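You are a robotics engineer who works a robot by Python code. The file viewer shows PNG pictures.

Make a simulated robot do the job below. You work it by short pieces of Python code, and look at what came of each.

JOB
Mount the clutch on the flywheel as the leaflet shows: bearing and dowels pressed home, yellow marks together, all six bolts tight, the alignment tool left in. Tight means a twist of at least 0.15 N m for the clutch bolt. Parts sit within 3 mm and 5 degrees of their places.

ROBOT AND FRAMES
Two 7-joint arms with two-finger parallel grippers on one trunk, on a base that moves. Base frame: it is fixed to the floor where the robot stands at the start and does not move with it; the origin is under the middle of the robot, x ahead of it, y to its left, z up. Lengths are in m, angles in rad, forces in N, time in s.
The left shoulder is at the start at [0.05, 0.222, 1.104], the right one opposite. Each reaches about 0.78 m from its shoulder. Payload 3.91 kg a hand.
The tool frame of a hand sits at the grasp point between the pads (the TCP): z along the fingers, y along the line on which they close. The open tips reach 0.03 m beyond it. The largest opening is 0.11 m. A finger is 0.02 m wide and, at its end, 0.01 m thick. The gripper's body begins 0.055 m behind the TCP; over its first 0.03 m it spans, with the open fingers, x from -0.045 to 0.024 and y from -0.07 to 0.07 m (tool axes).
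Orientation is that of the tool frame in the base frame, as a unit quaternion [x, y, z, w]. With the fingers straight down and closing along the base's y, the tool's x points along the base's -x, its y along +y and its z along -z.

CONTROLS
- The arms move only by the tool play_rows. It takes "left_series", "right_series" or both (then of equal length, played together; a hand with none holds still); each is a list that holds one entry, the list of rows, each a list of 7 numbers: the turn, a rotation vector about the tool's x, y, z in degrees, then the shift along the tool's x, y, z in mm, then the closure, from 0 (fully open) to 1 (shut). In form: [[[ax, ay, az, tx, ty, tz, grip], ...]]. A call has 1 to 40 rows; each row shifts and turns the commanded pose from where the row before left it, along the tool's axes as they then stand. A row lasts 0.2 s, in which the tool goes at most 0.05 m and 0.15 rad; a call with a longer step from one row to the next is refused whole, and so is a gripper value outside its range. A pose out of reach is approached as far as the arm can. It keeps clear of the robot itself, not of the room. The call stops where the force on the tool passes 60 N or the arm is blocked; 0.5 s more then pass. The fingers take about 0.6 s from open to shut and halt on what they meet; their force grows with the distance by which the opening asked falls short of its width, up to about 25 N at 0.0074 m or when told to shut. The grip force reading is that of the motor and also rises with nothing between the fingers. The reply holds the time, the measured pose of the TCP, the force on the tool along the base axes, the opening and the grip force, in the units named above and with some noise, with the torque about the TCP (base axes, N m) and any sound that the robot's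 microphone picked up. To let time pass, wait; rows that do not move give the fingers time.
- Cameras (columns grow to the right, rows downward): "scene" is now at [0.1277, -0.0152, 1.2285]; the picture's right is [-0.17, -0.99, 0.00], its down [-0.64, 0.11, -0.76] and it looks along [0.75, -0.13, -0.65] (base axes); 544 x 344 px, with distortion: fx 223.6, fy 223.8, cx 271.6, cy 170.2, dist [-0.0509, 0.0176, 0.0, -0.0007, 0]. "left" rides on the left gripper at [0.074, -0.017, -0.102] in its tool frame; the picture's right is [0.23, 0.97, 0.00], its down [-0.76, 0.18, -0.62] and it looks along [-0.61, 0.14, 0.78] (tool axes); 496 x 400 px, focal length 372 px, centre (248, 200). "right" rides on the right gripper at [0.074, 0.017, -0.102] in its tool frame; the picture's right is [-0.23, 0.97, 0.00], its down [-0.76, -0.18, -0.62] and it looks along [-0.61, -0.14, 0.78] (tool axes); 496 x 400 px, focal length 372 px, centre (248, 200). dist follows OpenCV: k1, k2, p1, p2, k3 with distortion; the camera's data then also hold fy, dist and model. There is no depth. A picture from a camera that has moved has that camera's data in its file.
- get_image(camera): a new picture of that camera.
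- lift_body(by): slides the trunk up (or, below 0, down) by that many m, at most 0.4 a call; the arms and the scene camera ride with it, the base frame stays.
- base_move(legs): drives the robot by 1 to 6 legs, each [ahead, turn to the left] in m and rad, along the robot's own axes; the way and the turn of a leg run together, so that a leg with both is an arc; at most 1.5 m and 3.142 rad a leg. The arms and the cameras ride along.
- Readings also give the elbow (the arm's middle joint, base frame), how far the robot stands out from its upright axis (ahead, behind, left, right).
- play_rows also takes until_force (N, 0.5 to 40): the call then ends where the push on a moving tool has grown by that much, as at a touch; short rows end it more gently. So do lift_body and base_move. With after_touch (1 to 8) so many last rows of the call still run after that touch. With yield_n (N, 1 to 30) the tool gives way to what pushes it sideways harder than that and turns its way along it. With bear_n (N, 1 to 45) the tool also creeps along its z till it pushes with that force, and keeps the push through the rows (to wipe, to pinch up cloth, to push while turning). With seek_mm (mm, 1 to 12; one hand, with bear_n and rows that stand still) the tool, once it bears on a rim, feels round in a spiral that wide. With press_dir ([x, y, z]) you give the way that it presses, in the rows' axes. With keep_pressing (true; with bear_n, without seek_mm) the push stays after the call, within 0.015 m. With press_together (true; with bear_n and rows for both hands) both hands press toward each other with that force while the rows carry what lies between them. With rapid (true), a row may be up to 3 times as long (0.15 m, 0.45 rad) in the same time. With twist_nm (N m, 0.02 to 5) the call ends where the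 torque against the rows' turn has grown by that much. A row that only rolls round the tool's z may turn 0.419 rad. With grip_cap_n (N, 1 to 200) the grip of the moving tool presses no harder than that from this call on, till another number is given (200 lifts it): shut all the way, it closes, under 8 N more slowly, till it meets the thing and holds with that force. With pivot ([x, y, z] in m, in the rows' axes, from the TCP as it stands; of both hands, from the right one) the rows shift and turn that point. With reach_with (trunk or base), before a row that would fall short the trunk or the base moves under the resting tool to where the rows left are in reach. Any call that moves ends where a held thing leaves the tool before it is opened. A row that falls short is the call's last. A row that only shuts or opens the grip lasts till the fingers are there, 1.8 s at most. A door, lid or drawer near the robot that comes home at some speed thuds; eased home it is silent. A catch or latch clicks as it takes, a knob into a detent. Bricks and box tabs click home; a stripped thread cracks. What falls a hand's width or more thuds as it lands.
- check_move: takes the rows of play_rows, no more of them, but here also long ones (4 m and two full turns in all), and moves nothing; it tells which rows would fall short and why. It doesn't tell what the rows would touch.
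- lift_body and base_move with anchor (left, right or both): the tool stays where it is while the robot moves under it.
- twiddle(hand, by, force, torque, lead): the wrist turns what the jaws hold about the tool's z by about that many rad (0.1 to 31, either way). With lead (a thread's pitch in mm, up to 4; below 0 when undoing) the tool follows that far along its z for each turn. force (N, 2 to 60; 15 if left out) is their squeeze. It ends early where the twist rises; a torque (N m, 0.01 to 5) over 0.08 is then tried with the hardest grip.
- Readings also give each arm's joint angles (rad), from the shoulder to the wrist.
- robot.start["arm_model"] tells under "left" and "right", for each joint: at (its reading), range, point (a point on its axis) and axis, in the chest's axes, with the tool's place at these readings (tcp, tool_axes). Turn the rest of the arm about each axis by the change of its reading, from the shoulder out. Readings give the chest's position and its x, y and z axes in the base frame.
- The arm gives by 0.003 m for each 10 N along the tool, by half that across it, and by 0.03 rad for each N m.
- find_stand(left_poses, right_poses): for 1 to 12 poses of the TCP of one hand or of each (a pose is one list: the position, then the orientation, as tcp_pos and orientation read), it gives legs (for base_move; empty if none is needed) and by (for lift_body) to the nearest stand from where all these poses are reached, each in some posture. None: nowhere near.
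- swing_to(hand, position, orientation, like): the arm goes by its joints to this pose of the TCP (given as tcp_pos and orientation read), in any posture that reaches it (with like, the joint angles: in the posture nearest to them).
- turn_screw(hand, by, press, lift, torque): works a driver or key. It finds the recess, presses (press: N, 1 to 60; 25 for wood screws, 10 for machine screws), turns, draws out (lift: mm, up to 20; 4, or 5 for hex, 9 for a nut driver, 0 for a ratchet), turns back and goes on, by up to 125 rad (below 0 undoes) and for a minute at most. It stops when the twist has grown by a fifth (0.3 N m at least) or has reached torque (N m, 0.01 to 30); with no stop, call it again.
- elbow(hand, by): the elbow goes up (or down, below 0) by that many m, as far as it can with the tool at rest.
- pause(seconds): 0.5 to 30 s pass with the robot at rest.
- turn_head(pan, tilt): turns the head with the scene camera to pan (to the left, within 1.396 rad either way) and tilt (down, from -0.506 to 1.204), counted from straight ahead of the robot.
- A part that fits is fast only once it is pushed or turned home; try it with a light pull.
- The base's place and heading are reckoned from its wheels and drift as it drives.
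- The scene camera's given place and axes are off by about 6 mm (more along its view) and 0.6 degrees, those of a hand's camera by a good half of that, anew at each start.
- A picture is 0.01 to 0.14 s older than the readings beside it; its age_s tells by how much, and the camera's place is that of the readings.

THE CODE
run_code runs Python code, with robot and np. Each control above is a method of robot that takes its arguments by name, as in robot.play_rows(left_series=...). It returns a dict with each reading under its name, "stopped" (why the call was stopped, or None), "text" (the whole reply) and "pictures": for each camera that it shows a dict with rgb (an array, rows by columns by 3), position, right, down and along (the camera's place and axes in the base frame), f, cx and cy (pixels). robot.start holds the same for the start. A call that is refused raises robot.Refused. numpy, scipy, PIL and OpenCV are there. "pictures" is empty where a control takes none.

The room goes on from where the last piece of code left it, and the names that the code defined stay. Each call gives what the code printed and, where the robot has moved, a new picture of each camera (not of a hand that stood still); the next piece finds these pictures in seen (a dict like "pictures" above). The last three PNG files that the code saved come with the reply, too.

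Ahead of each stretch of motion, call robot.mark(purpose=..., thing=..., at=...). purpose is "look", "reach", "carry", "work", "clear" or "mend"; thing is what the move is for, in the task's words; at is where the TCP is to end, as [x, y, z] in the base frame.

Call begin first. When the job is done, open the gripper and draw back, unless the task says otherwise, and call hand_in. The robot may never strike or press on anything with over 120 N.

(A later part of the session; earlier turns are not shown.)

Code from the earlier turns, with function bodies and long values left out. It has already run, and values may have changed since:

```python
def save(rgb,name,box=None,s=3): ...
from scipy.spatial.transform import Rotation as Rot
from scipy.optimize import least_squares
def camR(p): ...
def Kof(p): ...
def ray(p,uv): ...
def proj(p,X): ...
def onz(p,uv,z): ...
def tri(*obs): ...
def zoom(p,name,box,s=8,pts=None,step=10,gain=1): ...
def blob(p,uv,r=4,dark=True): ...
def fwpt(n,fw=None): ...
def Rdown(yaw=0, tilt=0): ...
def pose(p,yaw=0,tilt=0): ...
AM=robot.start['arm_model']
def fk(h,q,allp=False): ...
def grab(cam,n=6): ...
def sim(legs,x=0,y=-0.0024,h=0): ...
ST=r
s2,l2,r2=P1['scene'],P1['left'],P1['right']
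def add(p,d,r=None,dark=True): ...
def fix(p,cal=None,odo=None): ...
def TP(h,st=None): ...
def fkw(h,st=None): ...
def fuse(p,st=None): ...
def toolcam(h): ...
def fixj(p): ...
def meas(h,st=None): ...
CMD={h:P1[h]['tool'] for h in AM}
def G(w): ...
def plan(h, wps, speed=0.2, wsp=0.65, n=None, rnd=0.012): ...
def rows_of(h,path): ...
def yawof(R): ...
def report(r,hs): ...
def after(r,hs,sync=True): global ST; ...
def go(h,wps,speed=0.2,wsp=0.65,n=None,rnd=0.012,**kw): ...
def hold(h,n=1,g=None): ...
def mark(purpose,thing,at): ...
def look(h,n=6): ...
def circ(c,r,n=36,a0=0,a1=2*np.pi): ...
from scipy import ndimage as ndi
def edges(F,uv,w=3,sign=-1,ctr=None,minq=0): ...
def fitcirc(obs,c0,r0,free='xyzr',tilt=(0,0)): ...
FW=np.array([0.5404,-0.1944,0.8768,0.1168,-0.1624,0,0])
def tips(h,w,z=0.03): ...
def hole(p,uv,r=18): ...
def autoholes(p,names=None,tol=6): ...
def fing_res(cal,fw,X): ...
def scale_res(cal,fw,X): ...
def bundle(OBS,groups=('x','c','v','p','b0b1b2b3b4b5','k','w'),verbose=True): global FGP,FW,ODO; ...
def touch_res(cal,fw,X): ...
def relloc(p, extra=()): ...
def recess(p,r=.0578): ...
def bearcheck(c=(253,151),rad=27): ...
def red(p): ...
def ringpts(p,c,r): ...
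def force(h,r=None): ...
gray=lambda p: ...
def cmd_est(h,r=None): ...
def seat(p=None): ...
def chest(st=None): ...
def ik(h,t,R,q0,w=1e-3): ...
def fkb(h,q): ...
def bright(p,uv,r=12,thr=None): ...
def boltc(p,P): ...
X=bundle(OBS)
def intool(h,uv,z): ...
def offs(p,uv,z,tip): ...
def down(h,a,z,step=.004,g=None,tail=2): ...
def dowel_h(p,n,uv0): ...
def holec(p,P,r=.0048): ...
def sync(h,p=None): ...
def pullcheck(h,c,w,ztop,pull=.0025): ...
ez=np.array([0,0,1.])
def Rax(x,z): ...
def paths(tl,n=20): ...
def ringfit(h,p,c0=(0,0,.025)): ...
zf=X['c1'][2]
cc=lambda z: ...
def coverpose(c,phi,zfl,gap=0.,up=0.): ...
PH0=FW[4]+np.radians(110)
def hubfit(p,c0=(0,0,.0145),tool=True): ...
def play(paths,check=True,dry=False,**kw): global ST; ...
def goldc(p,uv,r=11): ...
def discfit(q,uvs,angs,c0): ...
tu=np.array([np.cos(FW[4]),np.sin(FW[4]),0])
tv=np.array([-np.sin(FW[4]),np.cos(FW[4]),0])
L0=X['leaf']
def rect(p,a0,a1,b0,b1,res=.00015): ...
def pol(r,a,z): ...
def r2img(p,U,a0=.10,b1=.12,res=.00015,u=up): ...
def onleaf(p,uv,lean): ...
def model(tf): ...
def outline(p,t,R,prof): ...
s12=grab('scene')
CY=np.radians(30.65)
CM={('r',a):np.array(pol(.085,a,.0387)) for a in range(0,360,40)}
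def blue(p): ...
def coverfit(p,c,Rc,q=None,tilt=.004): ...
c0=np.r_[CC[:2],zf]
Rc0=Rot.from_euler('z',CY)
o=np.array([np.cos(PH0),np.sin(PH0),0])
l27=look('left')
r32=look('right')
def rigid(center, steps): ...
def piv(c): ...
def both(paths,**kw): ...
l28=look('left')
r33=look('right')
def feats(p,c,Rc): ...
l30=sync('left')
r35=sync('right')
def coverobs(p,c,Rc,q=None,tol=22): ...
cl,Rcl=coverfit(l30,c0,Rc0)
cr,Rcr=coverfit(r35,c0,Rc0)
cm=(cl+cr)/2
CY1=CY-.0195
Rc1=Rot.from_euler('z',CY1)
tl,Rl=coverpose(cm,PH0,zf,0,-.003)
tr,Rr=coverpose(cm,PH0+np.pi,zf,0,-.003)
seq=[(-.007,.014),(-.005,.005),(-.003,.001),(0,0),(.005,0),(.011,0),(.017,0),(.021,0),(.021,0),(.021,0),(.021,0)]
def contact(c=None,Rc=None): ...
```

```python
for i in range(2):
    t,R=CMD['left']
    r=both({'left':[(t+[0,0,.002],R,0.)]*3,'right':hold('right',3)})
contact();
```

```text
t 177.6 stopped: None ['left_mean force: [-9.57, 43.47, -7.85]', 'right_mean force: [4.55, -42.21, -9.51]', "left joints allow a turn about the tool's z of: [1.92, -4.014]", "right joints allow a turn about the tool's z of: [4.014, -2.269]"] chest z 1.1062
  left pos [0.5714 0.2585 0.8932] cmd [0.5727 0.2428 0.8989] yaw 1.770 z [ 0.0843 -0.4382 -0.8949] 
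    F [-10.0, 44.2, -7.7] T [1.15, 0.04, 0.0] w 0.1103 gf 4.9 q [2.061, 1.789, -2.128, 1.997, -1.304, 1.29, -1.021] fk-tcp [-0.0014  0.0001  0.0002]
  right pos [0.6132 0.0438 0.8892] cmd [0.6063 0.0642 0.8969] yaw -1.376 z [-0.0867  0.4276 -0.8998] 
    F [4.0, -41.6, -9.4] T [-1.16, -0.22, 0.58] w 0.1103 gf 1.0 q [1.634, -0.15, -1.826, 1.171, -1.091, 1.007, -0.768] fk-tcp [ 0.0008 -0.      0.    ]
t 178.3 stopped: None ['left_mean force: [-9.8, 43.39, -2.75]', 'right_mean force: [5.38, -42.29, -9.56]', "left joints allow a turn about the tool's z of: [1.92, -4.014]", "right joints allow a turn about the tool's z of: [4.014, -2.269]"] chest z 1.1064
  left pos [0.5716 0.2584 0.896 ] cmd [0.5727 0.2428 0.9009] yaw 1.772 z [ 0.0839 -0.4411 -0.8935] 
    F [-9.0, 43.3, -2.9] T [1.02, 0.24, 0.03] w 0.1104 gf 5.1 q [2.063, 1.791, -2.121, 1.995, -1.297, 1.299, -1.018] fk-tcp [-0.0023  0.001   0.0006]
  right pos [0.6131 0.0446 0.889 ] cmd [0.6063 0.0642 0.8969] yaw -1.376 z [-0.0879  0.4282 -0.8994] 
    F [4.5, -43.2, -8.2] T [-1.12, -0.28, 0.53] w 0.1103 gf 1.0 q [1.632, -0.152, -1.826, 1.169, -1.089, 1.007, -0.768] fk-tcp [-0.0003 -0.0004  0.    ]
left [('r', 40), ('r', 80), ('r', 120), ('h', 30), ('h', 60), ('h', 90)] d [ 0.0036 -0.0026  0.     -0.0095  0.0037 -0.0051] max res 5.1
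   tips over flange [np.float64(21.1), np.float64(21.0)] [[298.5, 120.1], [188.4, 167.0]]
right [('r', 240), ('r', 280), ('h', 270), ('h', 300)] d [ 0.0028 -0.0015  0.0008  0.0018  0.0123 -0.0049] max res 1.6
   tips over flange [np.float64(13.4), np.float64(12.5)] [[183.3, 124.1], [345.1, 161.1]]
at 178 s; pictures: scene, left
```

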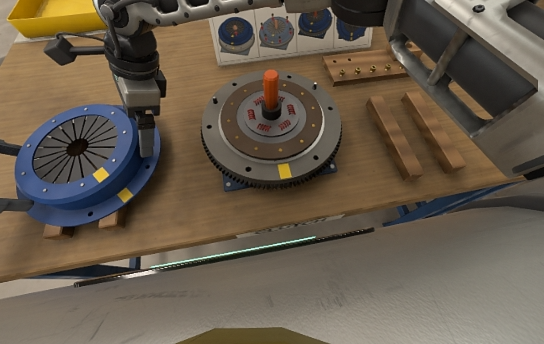

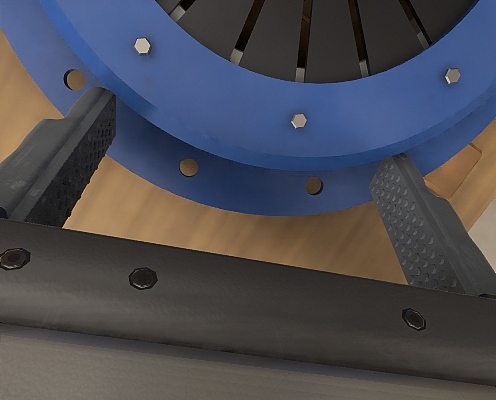

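```python
BETA=np.radians(31); DD=.0085; TF=.003
def pinch(c,phi,zfl,sgn,back=0.,up=0.):
    o=np.array([np.cos(phi),np.sin(phi),0]); z=-o*np.cos(BETA)-ez*np.sin(BETA); n=-o*np.sin(BETA)+ez*np.cos(BETA)
    w=(TF+DD*np.sin(BETA))/np.cos(BETA); E=np.array([c[0],c[1],zfl-TF])+.130*o
    return E+(DD-.0305-back)*z+w/2*n+up*ez, Rax(sgn*np.cross(ez,o),z)
def boxpts(xs,ys,zs,n=5): return np.array([[x,y,z] for x in np.linspace(*xs,n) for y in np.linspace(*ys,n) for z in np.linspace(*zs,3)])
def handpts(h):
    sg=1 if h=='right' else -1
    return np.r_[boxpts((-.047,.026),(-.073,.073),(-.125,-.055),7),boxpts((.055,.105),(sg*.017-.028,sg*.017+.028),(-.14,-.085),3),boxpts((-.04,.04),(-.04,.04),(-.23,-.125),3)]
def cyl(P,c,r,ztop):
    a=np.linalg.norm(P[:,:2]-np.array(c)[:2],axis=1)-r; b=P[:,2]-ztop
    return np.where((a>0)&(b>0),np.hypot(a,b),np.maximum(a,b)).min()
def clear(h,t,R,q=None,cov=True):
    P=t+R.apply(handpts(h)); n=np.cos(.52)*tu-np.sin(.52)*ez; near=P[P@tv<L0@tv+.02]
    o=dict(table=P[:,2].min()-.820,fly=min(cyl(P,FW,.13,.879),cyl(P,FW,.139,.865),cyl(P,X['d0'],.004,.894),cyl(P,X['d1'],.004,.894)),tool=cyl(P,FW,.013,.978),leaf=(-(near-L0)@n).min() if len(near) else 1)
    if cov: o['cover']=min(cyl(P,cm,.13,zf),cyl(P,cm,.104,zf+.04))
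    if q is not None:
        J=fkb(h,q)[2]; o['arm-tool']=cyl(np.linspace(J[3],J[5],20),FW,.013,.978)-.045
    return {k:round(float(v),3) for k,v in o.items()}
cm=cm+[.003,-.002,0]; CY1-=.005; dy=FW[4]-CY1; print(cm,np.degrees(dy))
for psi in (28,32):
  for h,off in (('left',0),('right',np.pi)):
    for sgn in (1,-1):
        ph=FW[4]+np.radians(90+psi)+off; q=np.array(ST[h+'_joint angles'])
        t0,R0=pinch(cm,ph,zf,sgn)
        for a,Q,g in plan(h,[(t0+[0,0,.05],R0,None),(t0,None,None)],n=8): q,e=ik(h,a,Q,q)
        print(psi,h,sgn,'pick',q.round(2),round(e,4),clear(h,t0,R0,q))
        for s,zz in [(0,.15),(.25,.15),(.5,.15),(.75,.15),(1,.15),(1,.035)]:
            t1,R1=pinch(cm+(FW[:3]-cm)*s,ph+dy*s,zf+zz,sgn); q,e=ik(h,t1,R1,q)
            if s in(0,1): print('      ',s,zz,q.round(2),round(e,4),fkb(h,q)[2][3].round(2),clear(h,t1,R1,q,False) if zz<.1 else '')
```

```text
[0.5925 0.1515 0.8534] -38.58376612953399
28 left 1 pick [ 2.43  2.25 -2.38  1.77 -1.05  1.4  -3.  ] 0.0 {'table': 0.011, 'fly': 0.359, 'tool': 0.473, 'leaf': 1.0, 'cover': 0.075, 'arm-tool': 0.581}
       0 0.15 [ 2.45  2.12 -2.    1.89 -0.92  1.58 -2.61] 0.0 [0.23 0.42 0.99] 
       1 0.15 [ 2.    0.9  -2.09  1.87 -0.31  0.85 -2.99] 0.0 [0.49 0.33 1.18] 
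       1 0.035 [ 1.45  0.92 -1.78  1.8  -0.64  0.8  -3.  ] 0.0 [0.5  0.33 1.08] {'table': 0.046, 'fly': 0.08, 'tool': 0.144, 'leaf': 1.0, 'arm-tool': 0.252}
28 left -1 pick [ 1.98  2.02 -2.28  1.77 -0.72  1.14 -0.08] 0.0 {'table': 0.011, 'fly': 0.354, 'tool': 0.468, 'leaf': 1.0, 'cover': 0.075, 'arm-tool': 0.583}
       0 0.15 [ 1.99  2.04 -1.78  1.89 -0.74  1.4   0.37] 0.0 [0.21 0.43 1.05] 
       1 0.15 [ 1.8   0.95 -1.84  1.87 -0.51  0.9   0.32] 0.0 [0.49 0.34 1.14] 
       1 0.035 [ 1.54  0.91 -1.89  1.8  -0.55  0.77  0.08] 0.0 [0.5  0.33 1.09] {'table': 0.046, 'fly': 0.08, 'tool': 0.144, 'leaf': 1.0, 'arm-tool': 0.252}
28 right 1 pick [ 1.35 -0.   -1.73  0.93 -0.57  1.05  0.  ] 0.0 {'table': 0.011, 'fly': -0.015, 'tool': 0.102, 'leaf': 0.097, 'cover': 0.075, 'arm-tool': 0.008}
       0 0.15 [ 1.63  0.06 -1.65  1.08 -0.5   1.11  0.25] 0.0 [ 0.49 -0.34  1.12] 
       1 0.15 [ 1.81  1.55 -1.79  2.17 -0.7   0.92  0.5 ] 0.0 [ 0.17 -0.59  1.11] 
       1 0.035 [ 1.56  1.48 -1.96  2.1  -0.65  0.7   0.11] 0.0 [ 0.19 -0.59  1.1 ] {'table': 0.046, 'fly': 0.08, 'tool': 0.144, 'leaf': 0.2, 'arm-tool': 0.252}
28 right -1 pick [ 1.16 -0.01 -1.34  0.93 -1.02  1.19 -2.98] 0.0 {'table': 0.011, 'fly': 0.002, 'tool': 0.055, 'leaf': 0.09, 'cover': 0.075, 'arm-tool': -0.006}
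       0 0.15 [ 1.41  0.03 -1.26  1.08 -0.95  1.26 -2.7 ] 0.0 [ 0.48 -0.34  1.06] 
       1 0.15 [ 1.19  1.55 -1.16  2.17 -0.72  0.93 -2.63] 0.0 [ 0.17 -0.59  1.1 ] 
       1 0.035 [ 0.97  1.48 -1.33  2.1  -0.73  0.73 -2.97] 0.0 [ 0.18 -0.59  1.08] {'table': 0.046, 'fly': 0.08, 'tool': 0.144, 'leaf': 0.228, 'arm-tool': 0.252}
32 left 1 pick [ 2.39  2.32 -2.32  1.84 -1.1   1.36 -2.94] 0.0 {'table': 0.011, 'fly': 0.354, 'tool': 0.468, 'leaf': 1.0, 'cover': 0.075, 'arm-tool': 0.576}
       0 0.15 [ 2.41  2.18 -1.94  1.96 -0.95  1.54 -2.55] 0.0 [0.22 0.41 0.99] 
       1 0.15 [ 2.    0.96 -2.08  1.97 -0.38  0.76 -2.89] 0.0 [0.48 0.34 1.17] 
       1 0.035 [ 1.55  0.96 -1.91  1.9  -0.59  0.68 -3.  ] 0.0 [0.49 0.34 1.1 ] {'table': 0.046, 'fly': 0.08, 'tool': 0.144, 'leaf': 1.0, 'arm-tool': 0.252}
32 left -1 pick [ 1.97  2.1  -2.25  1.84 -0.77  1.08 -0.02] 0.0 {'table': 0.011, 'fly': 0.348, 'tool': 0.462, 'leaf': 1.0, 'cover': 0.075, 'arm-tool': 0.577}
       0 0.15 [ 1.95  2.11 -1.74  1.96 -0.76  1.34  0.42] 0.0 [0.19 0.43 1.05] 
       1 0.15 [ 1.79  1.01 -1.81  1.97 -0.58  0.82  0.42] 0.0 [0.48 0.35 1.14] 
       1 0.035 [ 1.51  0.97 -1.87  1.9  -0.62  0.69  0.17] 0.0 [0.49 0.34 1.09] {'table': 0.046, 'fly': 0.08, 'tool': 0.144, 'leaf': 1.0, 'arm-tool': 0.252}
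32 right 1 pick [ 1.33 -0.11 -1.7   0.71 -0.57  1.21 -0.08] 0.0 {'table': 0.011, 'fly': 0.001, 'tool': 0.122, 'leaf': 0.08, 'cover': 0.075, 'arm-tool': 0.0}
       0 0.15 [ 1.61 -0.03 -1.62  0.91 -0.5   1.25  0.18] 0.0 [ 0.49 -0.32  1.12] 
       1 0.15 [ 1.75  1.49 -1.73  2.09 -0.65  0.99  0.42] 0.0 [ 0.18 -0.59  1.11] 
       1 0.035 [ 1.5   1.42 -1.87  2.02 -0.62  0.78  0.06] 0.0 [ 0.2  -0.59  1.1 ] {'table': 0.046, 'fly': 0.08, 'tool': 0.144, 'leaf': 0.185, 'arm-tool': 0.252}
32 right -1 pick [ 0.99 -0.2  -0.8   0.78 -1.57  1.5  -3.  ] 0.0056 {'table': 0.011, 'fly': 0.016, 'tool': 0.069, 'leaf': 0.08, 'cover': 0.075, 'arm-tool': -0.034}
       0 0.15 [ 1.21 -0.2  -0.72  0.91 -1.48  1.62 -2.72] 0.0 [ 0.48 -0.27  1.02] 
       1 0.15 [ 0.36  0.74  0.16  2.09 -1.27  1.69 -2.24] 0.0 [ 0.25 -0.51  0.91] 
       1 0.035 [ 0.07  0.65  0.14  2.02 -1.44  1.6  -2.57] 0.0 [ 0.19 -0.48  0.87] {'table': 0.046, 'fly': 0.08, 'tool': 0.144, 'leaf': 0.214, 'arm-tool': 0.252}
at 178 s; pictures: none, as the robot has not moved
```

```python
ST0=ST
for turn in (.2,.3):
  C=Rot.from_euler('z',turn).as_matrix()@np.array(ST0['chest axes']).T; ST=dict(ST0); ST['chest axes']=C.T.tolist()
  for psi in (37,40):
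    for h,off,sgn in (('left',0,-1),('right',np.pi,1)):
        ph=FW[4]+np.radians(90+psi)+off; q=np.array(ST[h+'_joint angles'])
        t0,R0=pinch(cm,ph,zf,sgn)
        for a,Q,g in plan(h,[(t0+[0,0,.05],R0,None),(pinch(cm,ph,zf,sgn,.02)[0],None,None)],n=8): q,e=ik(h,a,Q,q)
        print(turn,psi,h,'pre',q.round(2),round(e,4),clear(h,a,R0,q))
        q,e=ik(h,t0,R0,q); print('      pick',q.round(2),fkb(h,q)[2][3].round(2),clear(h,t0,R0,q))
        for s,zz in [(0,.15),(.25,.15),(.5,.15),(.75,.15),(1,.15),(1,.035)]:
            t1,R1=pinch(cm+(FW[:3]-cm)*s,ph+dy*s,zf+zz,sgn); q,e=ik(h,t1,R1,q)
        print('      place',q.round(2),round(e,4),fkb(h,q)[2][3].round(2))
ST=ST0
print('key',[onz(fixj(s2),uv,z) for uv,z in (((407.5,13),.829),((433.5,10.5),.829),((439,36.5),.823))])
```

```text
0.2 37 left pre [ 1.83  1.79 -2.23  1.86 -0.59  0.89 -0.06] 0.0 {'table': 0.022, 'fly': 0.359, 'tool': 0.47, 'leaf': 1.0, 'cover': 0.095, 'arm-tool': 0.585}
      pick [ 1.83  1.74 -2.28  1.88 -0.55  0.81 -0.09] [0.19 0.45 1.08] {'table': 0.011, 'fly': 0.34, 'tool': 0.454, 'leaf': 1.0, 'cover': 0.075, 'arm-tool': 0.569}
      place [ 1.5   0.72 -1.84  1.82 -0.65  0.65  0.23] 0.0 [0.46 0.34 1.08]
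0.2 37 right pre [ 1.39  0.18 -1.73  0.89 -0.51  1.2  -0.1 ] 0.0 {'table': 0.022, 'fly': 0.021, 'tool': 0.147, 'leaf': 0.055, 'cover': 0.095, 'arm-tool': 0.041}
      pick [ 1.37  0.15 -1.74  0.9  -0.51  1.17 -0.09] [ 0.53 -0.31  1.04] {'table': 0.011, 'fly': 0.022, 'tool': 0.147, 'leaf': 0.059, 'cover': 0.075, 'arm-tool': 0.029}
      place [ 1.62  1.7  -2.01  2.04 -0.62  0.9  -0.02] 0.0 [ 0.22 -0.59  1.1 ]
0.2 40 left pre [ 1.82  1.85 -2.22  1.93 -0.64  0.84 -0.01] 0.0 {'table': 0.022, 'fly': 0.354, 'tool': 0.465, 'leaf': 1.0, 'cover': 0.095, 'arm-tool': 0.58}
      pick [ 1.83  1.79 -2.28  1.94 -0.6   0.76 -0.03] [0.17 0.45 1.08] {'table': 0.011, 'fly': 0.335, 'tool': 0.449, 'leaf': 1.0, 'cover': 0.075, 'arm-tool': 0.564}
      place [ 1.49  0.76 -1.83  1.89 -0.73  0.58  0.32] 0.0 [0.45 0.35 1.08]
0.2 40 right pre [ 1.38  0.09 -1.72  0.73 -0.51  1.32 -0.15] 0.0 {'table': 0.022, 'fly': 0.036, 'tool': 0.162, 'leaf': 0.042, 'cover': 0.095, 'arm-tool': 0.031}
      pick [ 1.36  0.07 -1.72  0.74 -0.52  1.28 -0.15] [ 0.53 -0.28  1.04] {'table': 0.011, 'fly': 0.036, 'tool': 0.162, 'leaf': 0.047, 'cover': 0.075, 'arm-tool': 0.021}
      place [ 1.57  1.65 -1.96  1.99 -0.59  0.95 -0.06] 0.0 [ 0.24 -0.59  1.1 ]
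0.3 37 left pre [ 1.73  1.58 -2.18  1.82 -0.47  0.84 -0.12] 0.0 {'table': 0.022, 'fly': 0.359, 'tool': 0.47, 'leaf': 1.0, 'cover': 0.095, 'arm-tool': 0.585}
      pick [ 1.71  1.53 -2.2   1.83 -0.43  0.77 -0.15] [0.2  0.46 1.1 ] {'table': 0.011, 'fly': 0.34, 'tool': 0.454, 'leaf': 1.0, 'cover': 0.075, 'arm-tool': 0.569}
      place [ 1.5   0.58 -1.83  1.72 -0.61  0.7   0.2 ] 0.0 [0.44 0.34 1.08]
0.3 37 right pre [ 1.41  0.36 -1.76  1.08 -0.49  1.11 -0.07] 0.0 {'table': 0.022, 'fly': 0.021, 'tool': 0.147, 'leaf': 0.055, 'cover': 0.095, 'arm-tool': 0.058}
      pick [ 1.39  0.33 -1.77  1.08 -0.49  1.07 -0.07] [ 0.55 -0.32  1.05] {'table': 0.011, 'fly': 0.022, 'tool': 0.147, 'leaf': 0.059, 'cover': 0.075, 'arm-tool': 0.047}
      place [ 1.73  1.91 -2.09  2.09 -0.7   0.96  0.02] 0.0 [ 0.22 -0.58  1.08]
0.3 40 left pre [ 1.74  1.63 -2.19  1.88 -0.52  0.78 -0.07] 0.0 {'table': 0.022, 'fly': 0.354, 'tool': 0.465, 'leaf': 1.0, 'cover': 0.095, 'arm-tool': 0.58}
      pick [ 1.72  1.58 -2.21  1.89 -0.47  0.71 -0.11] [0.18 0.46 1.1 ] {'table': 0.011, 'fly': 0.335, 'tool': 0.449, 'leaf': 1.0, 'cover': 0.075, 'arm-tool': 0.564}
      place [ 1.49  0.61 -1.83  1.79 -0.68  0.63  0.28] 0.0 [0.43 0.35 1.08]
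0.3 40 right pre [ 1.4   0.29 -1.75  0.95 -0.48  1.21 -0.12] 0.0 {'table': 0.022, 'fly': 0.036, 'tool': 0.162, 'leaf': 0.042, 'cover': 0.095, 'arm-tool': 0.053}
      pick [ 1.38  0.27 -1.76  0.95 -0.49  1.17 -0.12] [ 0.55 -0.31  1.05] {'table': 0.011, 'fly': 0.036, 'tool': 0.162, 'leaf': 0.047, 'cover': 0.075, 'arm-tool': 0.042}
      place [ 1.69  1.84 -2.05  2.04 -0.65  0.99 -0.04] 0.0 [ 0.23 -0.58  1.09]
key [array([ 0.8196, -0.7498,  0.829 ]), array([ 0.8045, -0.8377,  0.829 ]), array([ 0.6958, -0.7727,  0.823 ])]
at 178 s; pictures: none, as the robot has not moved
```

```python
mark('clear','cover',tr-o*.012+[0,0,.075])
zl=CMD['left'][0][2]-tl[2]; zr=CMD['right'][0][2]-tr[2]
seq=[(.016,.008,.004),(.008,.007,.001),(0,.007,.001),(-.007,.010,.006),(-.011,.03,.03),(-.012,.06,.06),(-.012,.08,.08)]
r=play({'left':[(tl-o*k+[0,0,a],Rl,0.) for k,a,b in seq],'right':[(tr+o*k+[0,0,b],Rr,0.) for k,a,b in seq]})
l31=sync('left'); r36=sync('right'); Rc1=Rot.from_euler('z',CY1)
cl,Rcl=coverfit(l31,cm,Rc1); cr,Rcr=coverfit(r36,cm,Rc1); s13=grab('scene')
PH0=FW[4]+np.radians(127.5)
mark('mend','cover',pinch(cm,PH0+np.pi,zf,1)[0])
r=robot.base_move(legs=[[0,0.28]]); after(r,['left','right']); print(r['robot x, y, heading'],r['chest position'],r['chest axes'])
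```

```text
t 180.2 stopped: None ["left joints allow a turn about the tool's z of: [1.92, -4.014]", "right joints allow a turn about the tool's z of: [4.363, -2.269]"] chest z 1.1062
  left pos [0.567  0.2743 0.9683] cmd [0.5666 0.2752 0.9689] yaw 1.758 z [ 0.0918 -0.4867 -0.8687] 
    F [-0.4, 0.2, 0.1] T [0.01, 0.0, 0.01] w 0.1079 gf 0.0 q [2.089, 1.819, -1.895, 1.955, -1.169, 1.517, -1.021] fk-tcp [0.0004 0.0011 0.0004]
  right pos [0.6112 0.0319 0.9684] cmd [0.6124 0.0318 0.9689] yaw -1.384 z [-0.095   0.4902 -0.8664] 
    F [-0.2, 0.3, -0.2] T [0.01, 0.0, 0.04] w 0.1096 gf 0.1 q [1.74, -0.052, -1.709, 1.26, -1.018, 1.079, -0.74] fk-tcp [ 0.002  -0.0008 -0.0007]
left [('r', 40), ('r', 80), ('r', 120), ('h', 30), ('h', 60), ('h', 90), ('h', 150)] d [ 0.0003 -0.0001 -0.0013  0.0037  0.0082 -0.0058] max res 3.3
right [('r', 200), ('r', 240), ('r', 280), ('h', 210), ('h', 270), ('h', 300)] d [ 0.0003  0.0001 -0.0006 -0.001   0.0011 -0.0013] max res 2.5
t 181.6 stopped: None [] chest z 1.1062
  left pos [0.457  0.3684 0.968 ] cmd [0.457  0.3684 0.968 ] yaw 2.039 z [ 0.2236 -0.4434 -0.868 ] 
    F [0.4, 0.6, 0.5] T [0.0, 0.02, -0.03] w 0.1079 gf 0.1 q [2.087, 1.819, -1.895, 1.953, -1.168, 1.517, -1.025] fk-tcp [-0.0009  0.0009  0.    ]
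  right pos [0.5673 0.1475 0.9669] cmd [0.5673 0.1475 0.9669] yaw -1.102 z [-0.2254  0.4454 -0.8665] 
    F [0.3, 0.7, 1.1] T [0.02, -0.01, -0.02] w 0.1096 gf 0.0 q [1.74, -0.054, -1.709, 1.258, -1.019, 1.077, -0.742] fk-tcp [0.0011 0.0012 0.0024]
[0.1843, -0.0691, 0.108] [0.182, -0.068, 1.1062] [[0.9942, 0.1077, -0.0001], [-0.1077, 0.9942, 0.0002], [0.0001, -0.0001, 1.0]]
at 182 s; pictures: scene, right, left
```

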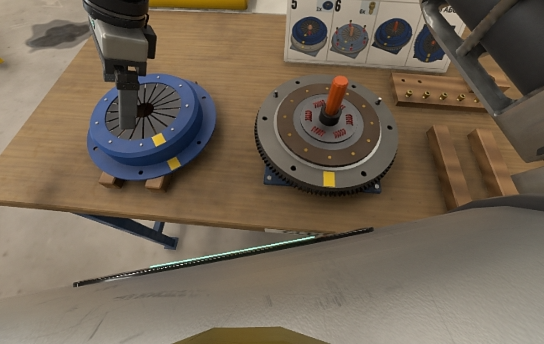

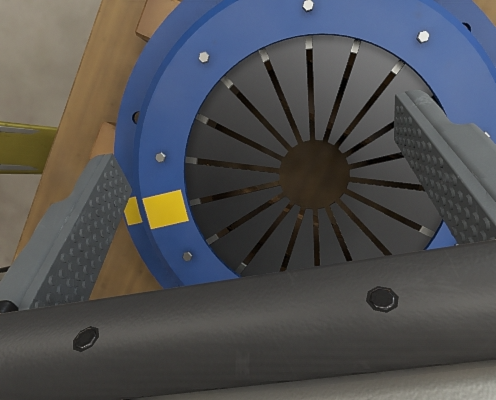

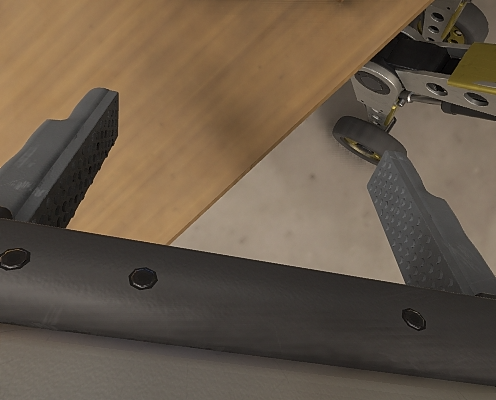

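```python
s14=grab('scene'); r37=look('right'); l32=look('left')
for h,p in (('left',l32),('right',r37)): CMD[h]=(p['tool'][0],Rot.from_euler('z',.2815)*(Rl if h=='left' else Rr))
def fwloc(p,names=('h0','h1','h2','h3','h4','h5')):
    q=fix(p); ob=[]
    for n in names:
        uv=proj(q,X[n]); u=hole(p,uv,8 if p['cam']=='scene' else 18)
        if u is not None and np.linalg.norm(u-uv)<6: ob.append((X[n],u))
    P=np.array([a for a,b in ob])-FW[:3]; U=np.array([b for a,b in ob])
    s=least_squares(lambda v:(proj(q,FW[:3]+[v[0],v[1],0]+Rot.from_euler('z',v[2]).apply(P))-U).ravel(),np.zeros(3),x_scale=.001)
    print('flywheel shift',s.x,len(ob),np.abs(s.fun).max().round(2)); return s.x
fwloc(s2); fwloc(s12); fwloc(s13); fwloc(s14)
CY1-=.0035; Rc1=Rot.from_euler('z',CY1)
cr,Rcr=coverfit(r37,cm,Rc1)
```

```text
flywheel shift [-0.0005  0.0002  0.0008] 6 0.14
flywheel shift [-0.0007  0.0003  0.0006] 6 0.12
flywheel shift [-0.0007  0.0004  0.0006] 6 0.13
flywheel shift [-0.      0.0012  0.0025] 6 0.15
right [('r', 40), ('r', 120), ('r', 160), ('h', 150)] d [-0.0004  0.0013 -0.0002  0.0022  0.01    0.0051] max res 2.5
at 182 s; pictures: none, as the robot has not moved
```

```python
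def shiftworld(d):
    global FW
    Q=Rot.from_euler('z',d[2]); c=FW[:3].copy(); f=lambda P: c+Q.apply(P-c)+[d[0],d[1],0]
    for k in X:
        if k!='_fg': X[k]=f(X[k])
    FW=FW.copy(); FW[:2]+=d[:2]; FW[4]+=d[2]; return f
f=shiftworld([.0007,.0008,.002]); cm=f(cm+[.0003,0,0]); cm[2]=zf-.0003; CY1+=.002; Rc1=Rot.from_euler('z',CY1); PH0=FW[4]+np.radians(137.5-10)
SG={'left':-1,'right':1}; OFF={'left':0,'right':np.pi}; pp={}
for h in AM:
    t,R=pinch(cm,PH0+OFF[h],cm[2],SG[h],.025)
    pp[h]=plan(h,[(t+[0,0,.07],R,G(.02)),(t+[0,0,.02],None,None)],n=17)
    q=np.array(ST[h+'_joint angles']); worst={}
    for a,Q,g in pp[h]:
        q,e=ik(h,a,Q,q)
        for k,v in clear(h,a,Q,q).items(): worst[k]=min(worst.get(k,1),v)
        tipz=min((a+Q.apply([x,y*(.055*(1-g)+.012),.03]))[2] for x in(-.01,.01) for y in (-1,1)); worst['tip']=min(worst.get('tip',1),cyl(np.array([a+Q.apply([x,y*(.055*(1-g)+.012),.03]) for x in(-.01,.01) for y in (-1,1)]),cm,.104,zf+.04))
    print(h,worst)
mark('reach','cover',pinch(cm,PH0+np.pi,zf,1)[0])
r=play(pp); print(r['right_elbow'],clear('right',*CMD['right'],np.array(r['right_joint angles'])))
l33=look('left'); r38=look('right')
def covpts(c,Rc): return c+Rc.apply(np.r_[list(CM.values()),circ([0,0,0],.13,180),circ([0,0,-TF],.13,180),circ([0,0,.031],.104,90)])
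zoom(l33,'a.png',(0,0,496,300),3,proj(fix(l33),covpts(cm,Rc1)),gain=1.2); zoom(r38,'b.png',(0,0,496,300),3,proj(fix(r38),covpts(cm,Rc1)),gain=1.2)
```

```text
left {'table': 0.044, 'fly': 0.369, 'tool': 0.473, 'leaf': 1, 'cover': 0.111, 'arm-tool': 0.589, 'tip': np.float64(0.02854994545647287)}
right {'table': 0.044, 'fly': 0.026, 'tool': 0.15, 'leaf': 0.061, 'cover': 0.072, 'arm-tool': 0.066, 'tip': np.float64(0.012838154594239204)}
t 185.3 stopped: None ["left joints allow a turn about the tool's z of: [2.967, -2.967]", "right joints allow a turn about the tool's z of: [3.491, -3.142]"] chest z 1.1062
  left pos [0.5127 0.3005 0.8975] cmd [0.5132 0.3004 0.898 ] yaw -2.651 z [ 0.4046 -0.7552 -0.5157] 
    F [0.0, -0.1, 0.6] T [-0.01, -0.01, -0.03] w 0.0196 gf 0.1 q [1.855, 1.679, -2.203, 1.861, -0.576, 0.901, 0.0] fk-tcp [-0.      0.0001  0.0005]
  right pos [0.6724 0.0054 0.8987] cmd [0.6724 0.0044 0.898 ] yaw -2.643 z [-0.4077  0.7534 -0.5159] 
    F [-0.3, 0.6, 0.2] T [0.0, -0.01, -0.02] w 0.0195 gf 0.1 q [1.422, 0.335, -1.7, 1.047, -0.532, 1.169, -0.026] fk-tcp [ 0.0003  0.0018 -0.0003]
[0.546, -0.3295, 1.0615] {'table': 0.044, 'fly': 0.026, 'tool': 0.15, 'leaf': 0.061, 'cover': 0.111, 'arm-tool': 0.064}
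at 185 s; pictures: scene, right, left, a.png, b.png
```

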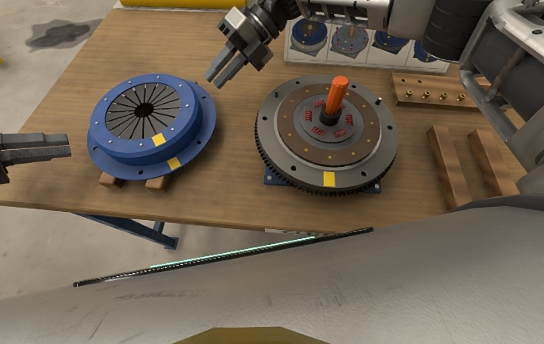

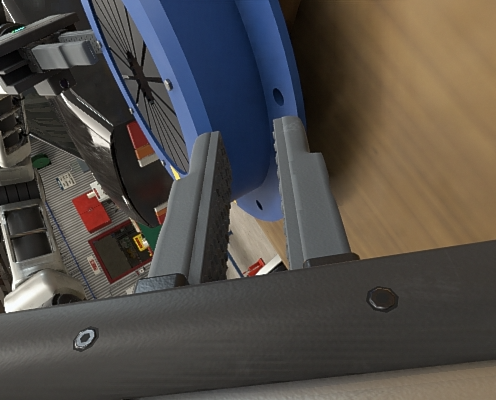

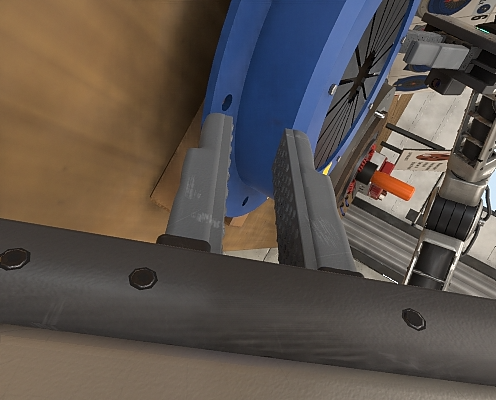

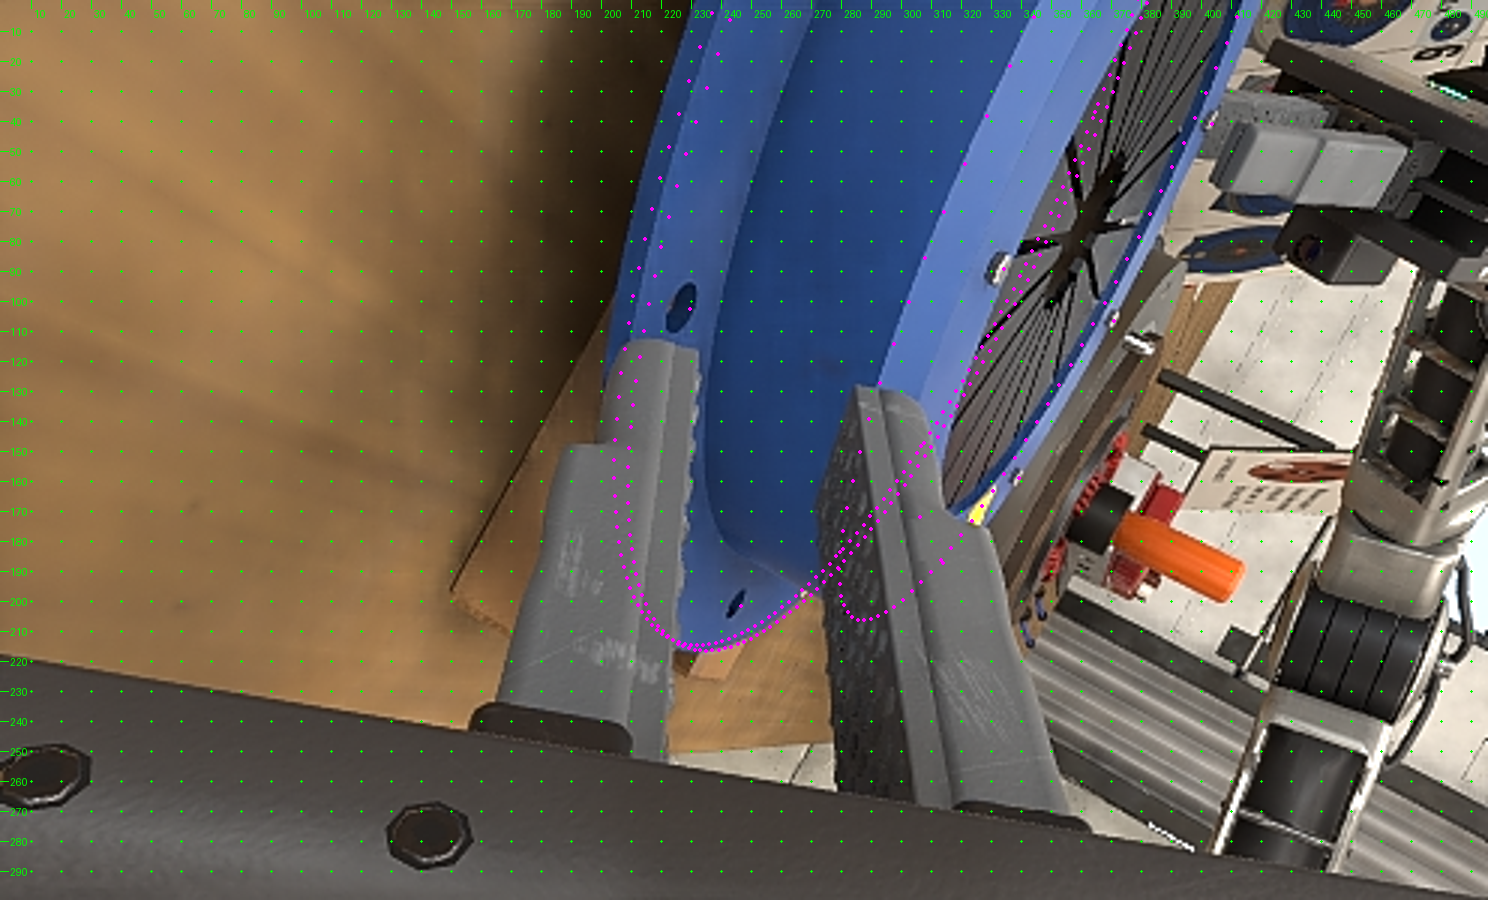

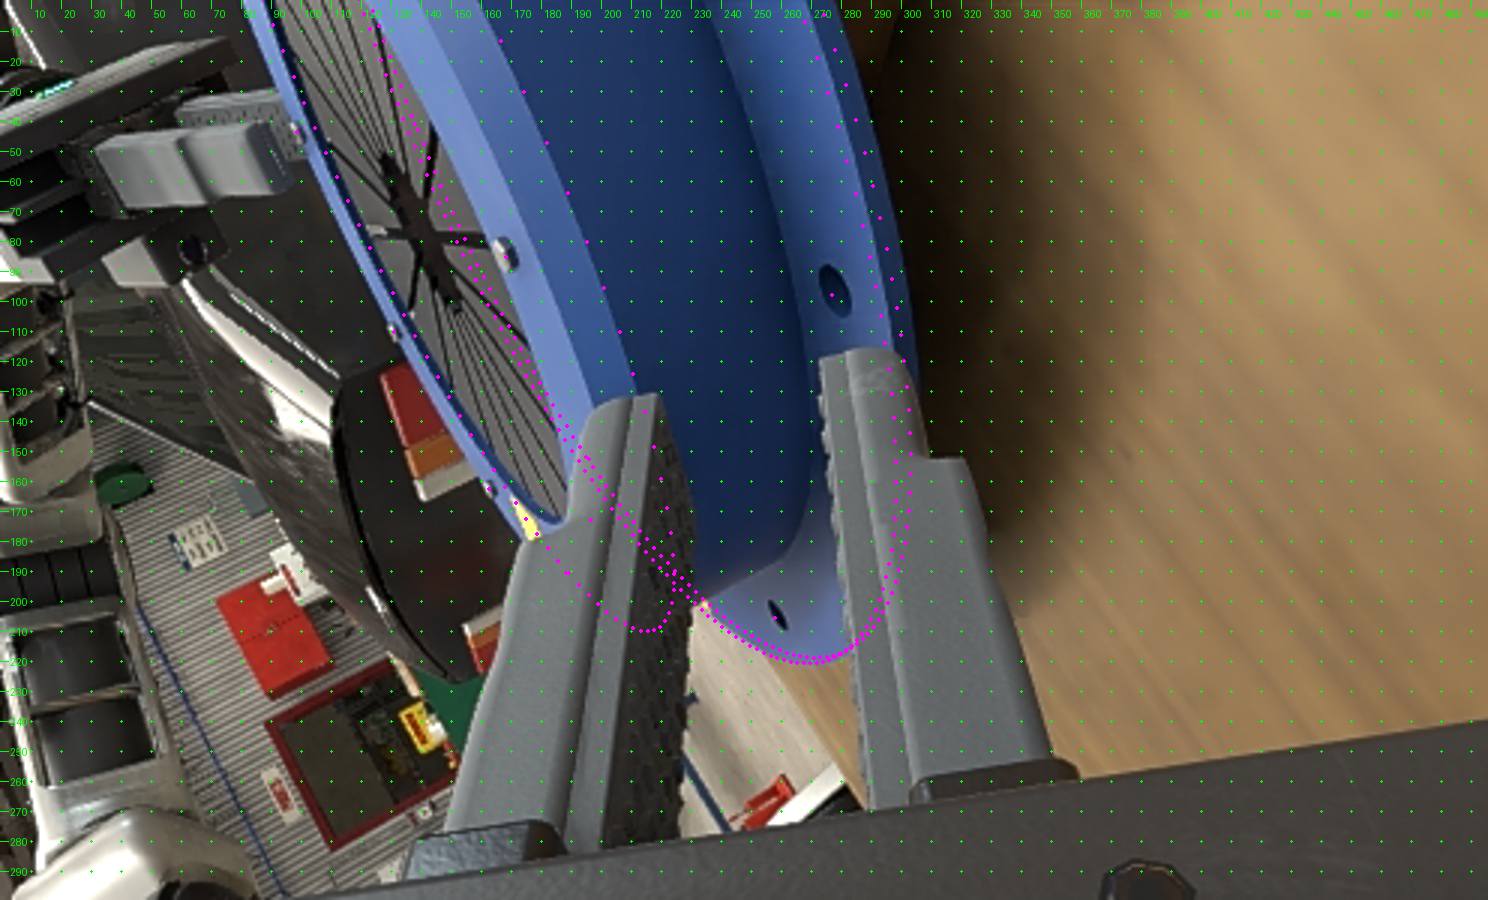

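```python
TF=.004; zf=.8524; cm[2]=zf
for a in range(0,360,40): CM[('r',a)][2]=.0397
def covpts(c,Rc): return c+Rc.apply(np.r_[list(CM.values()),circ([0,0,0],.13,180),circ([0,0,-TF],.13,180),circ([0,0,.032],.104,90)])
pp={}
for h in AM:
    P_=lambda b,u=0: pinch(cm,PH0+OFF[h],zf,SG[h],b,u)
    pp[h]=[P_(.024,.014)+(G(.02),),P_(.022,.005)+(G(.02),),P_(.018,.001)+(G(.02),),P_(.012)+(G(.02),),P_(.006)+(G(.02),),P_(.002)+(G(.02),)]+[P_(0)+(G(.02),)]*3
r=play(pp,until_force=5); print(r['right_elbow'],clear('right',*CMD['right'],np.array(r['right_joint angles'])))
l34=look('left'); r39=look('right')
zoom(l34,'a.png',(150,20,400,240),5,proj(fix(l34),covpts(cm,Rc1)),gain=1.2); zoom(r39,'b.png',(100,20,350,240),5,proj(fix(r39),covpts(cm,Rc1)),gain=1.2)
```

```text
t 188.0 stopped: None ['left_mean force: [0.15, -0.1, 0.02]', 'right_mean force: [-0.28, -0.17, 0.32]', "left joints allow a turn about the tool's z of: [2.793, -3.142]", "right joints allow a turn about the tool's z of: [3.491, -3.142]"] chest z 1.1064
  left pos [0.5227 0.2825 0.863 ] cmd [0.5235 0.2813 0.8639] yaw -2.651 z [ 0.4052 -0.7533 -0.518 ] 
    F [-0.4, 0.2, 0.7] T [0.01, 0.02, -0.01] w 0.0196 gf 0.0 q [1.785, 1.573, -2.283, 1.841, -0.452, 0.764, -0.147] fk-tcp [0.     0.0014 0.0003]
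  right pos [0.6624 0.0249 0.8652] cmd [0.6621 0.0235 0.8639] yaw -2.640 z [-0.4069  0.7534 -0.5166] 
    F [-0.4, 1.1, 0.4] T [0.01, 0.0, 0.03] w 0.0195 gf 0.1 q [1.374, 0.281, -1.738, 1.016, -0.52, 1.11, -0.073] fk-tcp [ 0.0006 -0.0003  0.0009]
[0.5457, -0.3147, 1.0457] {'table': 0.01, 'fly': 0.024, 'tool': 0.15, 'leaf': 0.055, 'cover': 0.075, 'arm-tool': 0.042}
at 188 s; pictures: scene, right, left, a.png, b.png
```

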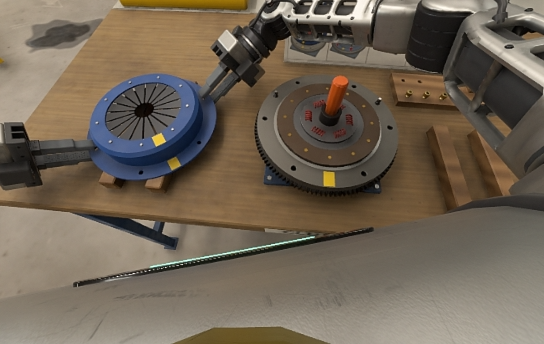

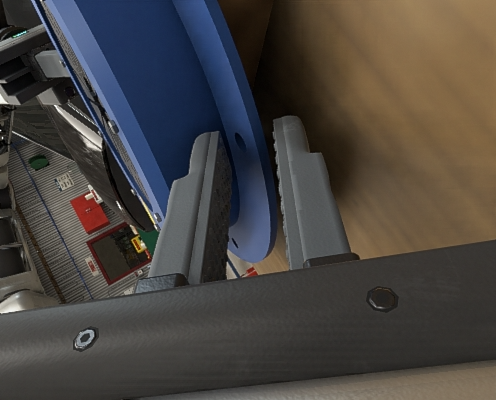

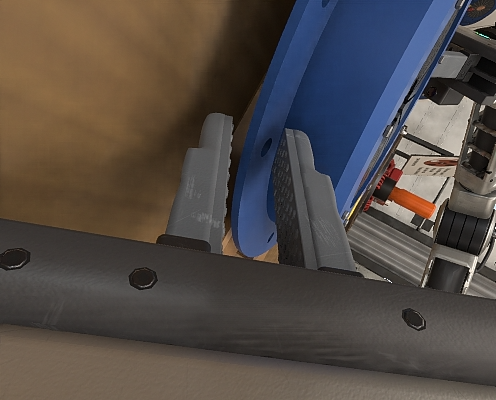

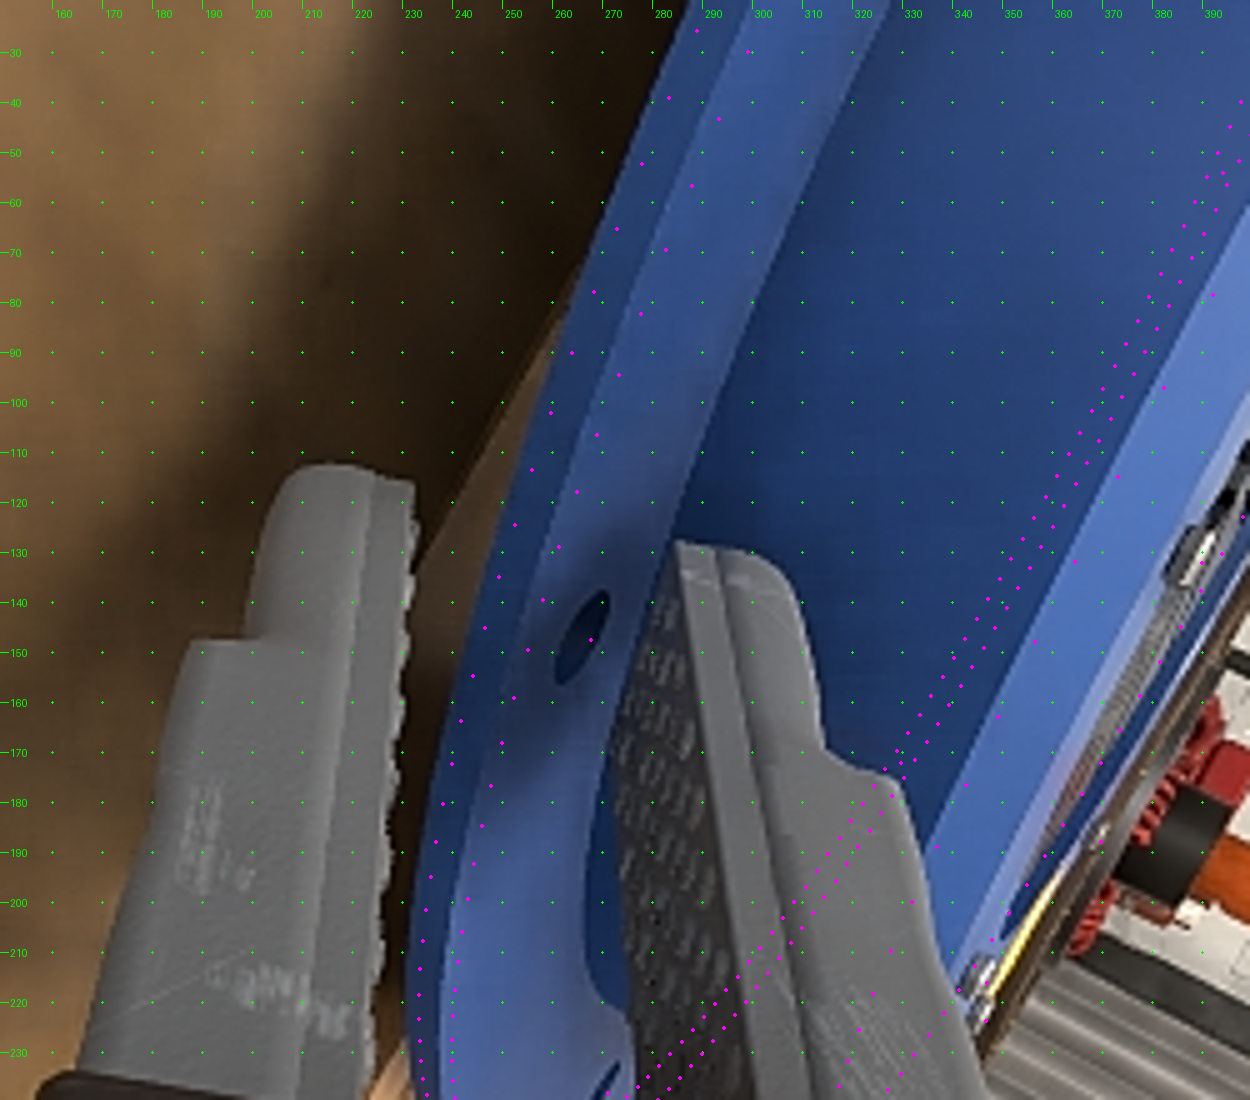

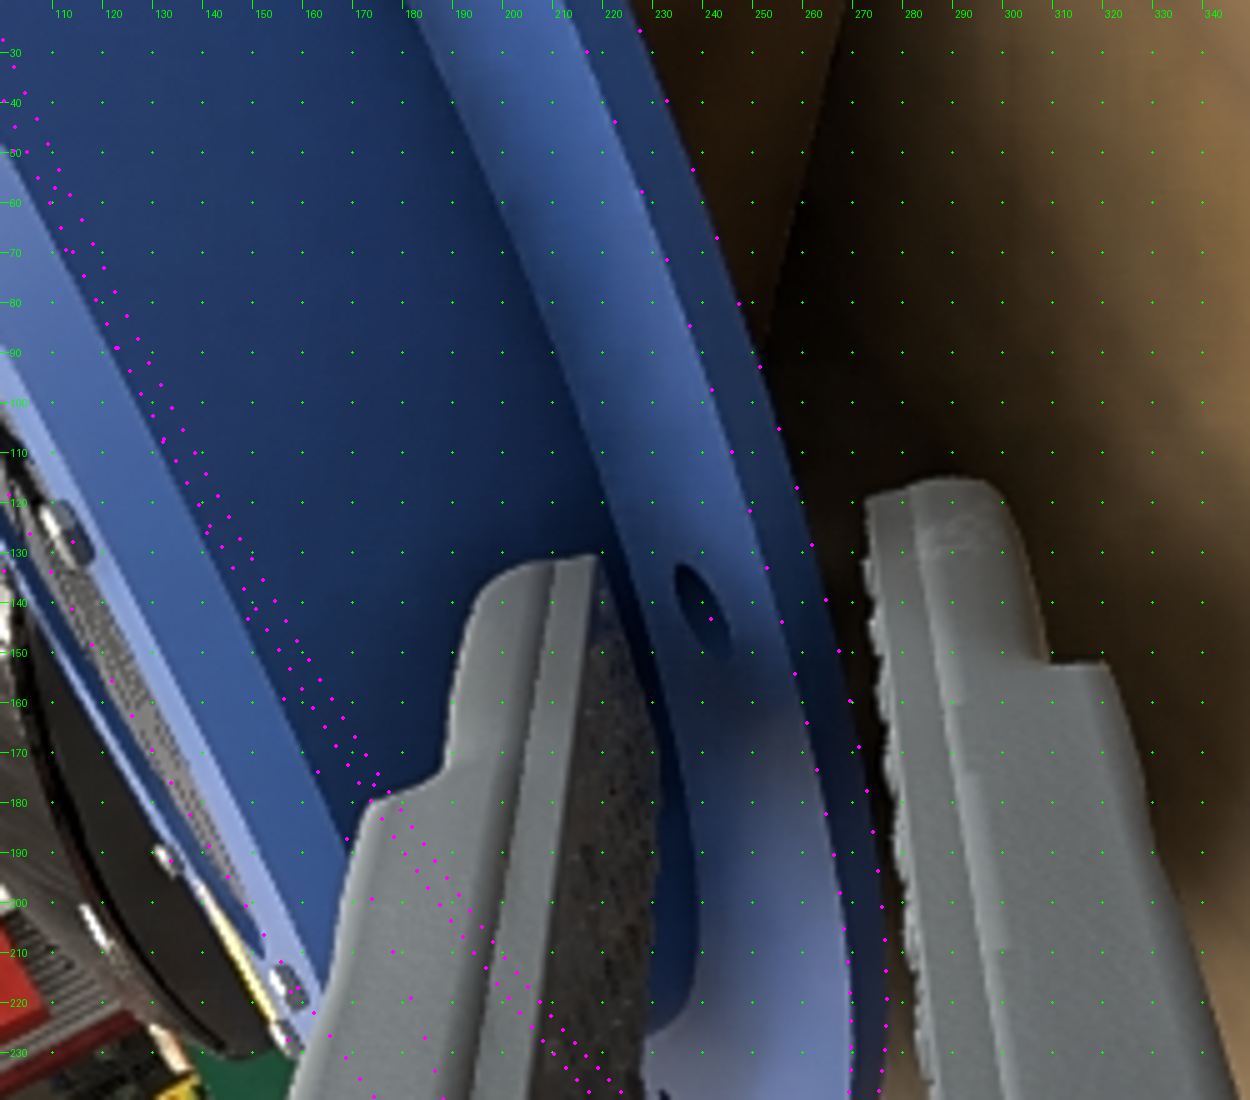

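```python
o=np.array([np.cos(PH0),np.sin(PH0),0]); IN={'left':-o,'right':o}
T0={h:CMD[h] for h in AM}; T0['right']=(T0['right'][0]-[0,0,.001],T0['right'][1])
def st(seq): return {h:[(T0[h][0]+IN[h]*k+[0,0,z],T0[h][1],g) for k,z,g in seq] for h in AM}
r=both(st([(0,0,G(.012)),(.0005,0,G(.008)),(.002,0,1.),(.004,0,1.),(.0055,0,1.),(.0055,0,1.),(.0055,0,1.),(.0055,0,1.)]),grip_cap_n=200)
mark('carry','cover',pinch(FW,PH0+np.pi+FW[4]-CY1,.895,1)[0])
r=both(st([(.006,.002,1.),(.007,.005,1.),(.0075,.007,1.),(.0075,.007,1.),(.0075,.007,1.),(.0075,.007,1.)]))
```

```text
t 189.7 stopped: None ['left_mean force: [-7.43, 9.51, 1.23]', 'right_mean force: [3.47, -10.23, 0.24]', "left joints allow a turn about the tool's z of: [2.793, -3.142]", "right joints allow a turn about the tool's z of: [3.491, -3.142]"] chest z 1.1064
  left pos [0.5226 0.2824 0.8633] cmd [0.5261 0.2765 0.8639] yaw -2.649 z [ 0.4076 -0.7558 -0.5125] 
    F [-7.7, 9.6, 1.4] T [-0.17, -0.05, -0.04] w 0.0088 gf 25.1 q [1.78, 1.571, -2.281, 1.838, -0.44, 0.766, -0.159] fk-tcp [0.0001 0.0011 0.0005]
  right pos [0.6629 0.0234 0.8633] cmd [0.6595 0.0284 0.8629] yaw -2.649 z [-0.4059  0.7551 -0.5148] 
    F [3.9, -10.3, 0.6] T [0.15, 0.11, 0.07] w 0.0095 gf 25.2 q [1.368, 0.281, -1.737, 1.011, -0.52, 1.112, -0.075] fk-tcp [-0.0007  0.0008  0.0002]
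t 191.0 stopped: None ['left_mean force: [-8.63, 13.34, -12.18]', 'right_mean force: [5.2, -13.18, -10.92]', "left joints allow a turn about the tool's z of: [2.793, -3.142]", "right joints allow a turn about the tool's z of: [3.491, -3.142]"] chest z 1.1063
  left pos [0.5231 0.2827 0.8644] cmd [0.527  0.2747 0.8709] yaw -2.639 z [ 0.4059 -0.7447 -0.5298] 
    F [-8.8, 13.3, -12.6] T [0.23, 0.06, -0.07] w 0.0092 gf 25.0 q [1.787, 1.58, -2.271, 1.855, -0.49, 0.757, -0.105] fk-tcp [-0.0002  0.0024 -0.0013]
  right pos [0.6632 0.0238 0.8644] cmd [0.6586 0.0302 0.8699] yaw -2.658 z [-0.3992  0.7478 -0.5305] 
    F [5.7, -12.3, -11.4] T [-0.12, -0.09, 0.06] w 0.0097 gf 24.5 q [1.381, 0.286, -1.744, 1.028, -0.532, 1.1, -0.054] fk-tcp [ 0.0005  0.0021 -0.0003]
at 191 s; pictures: scene, right, left
```

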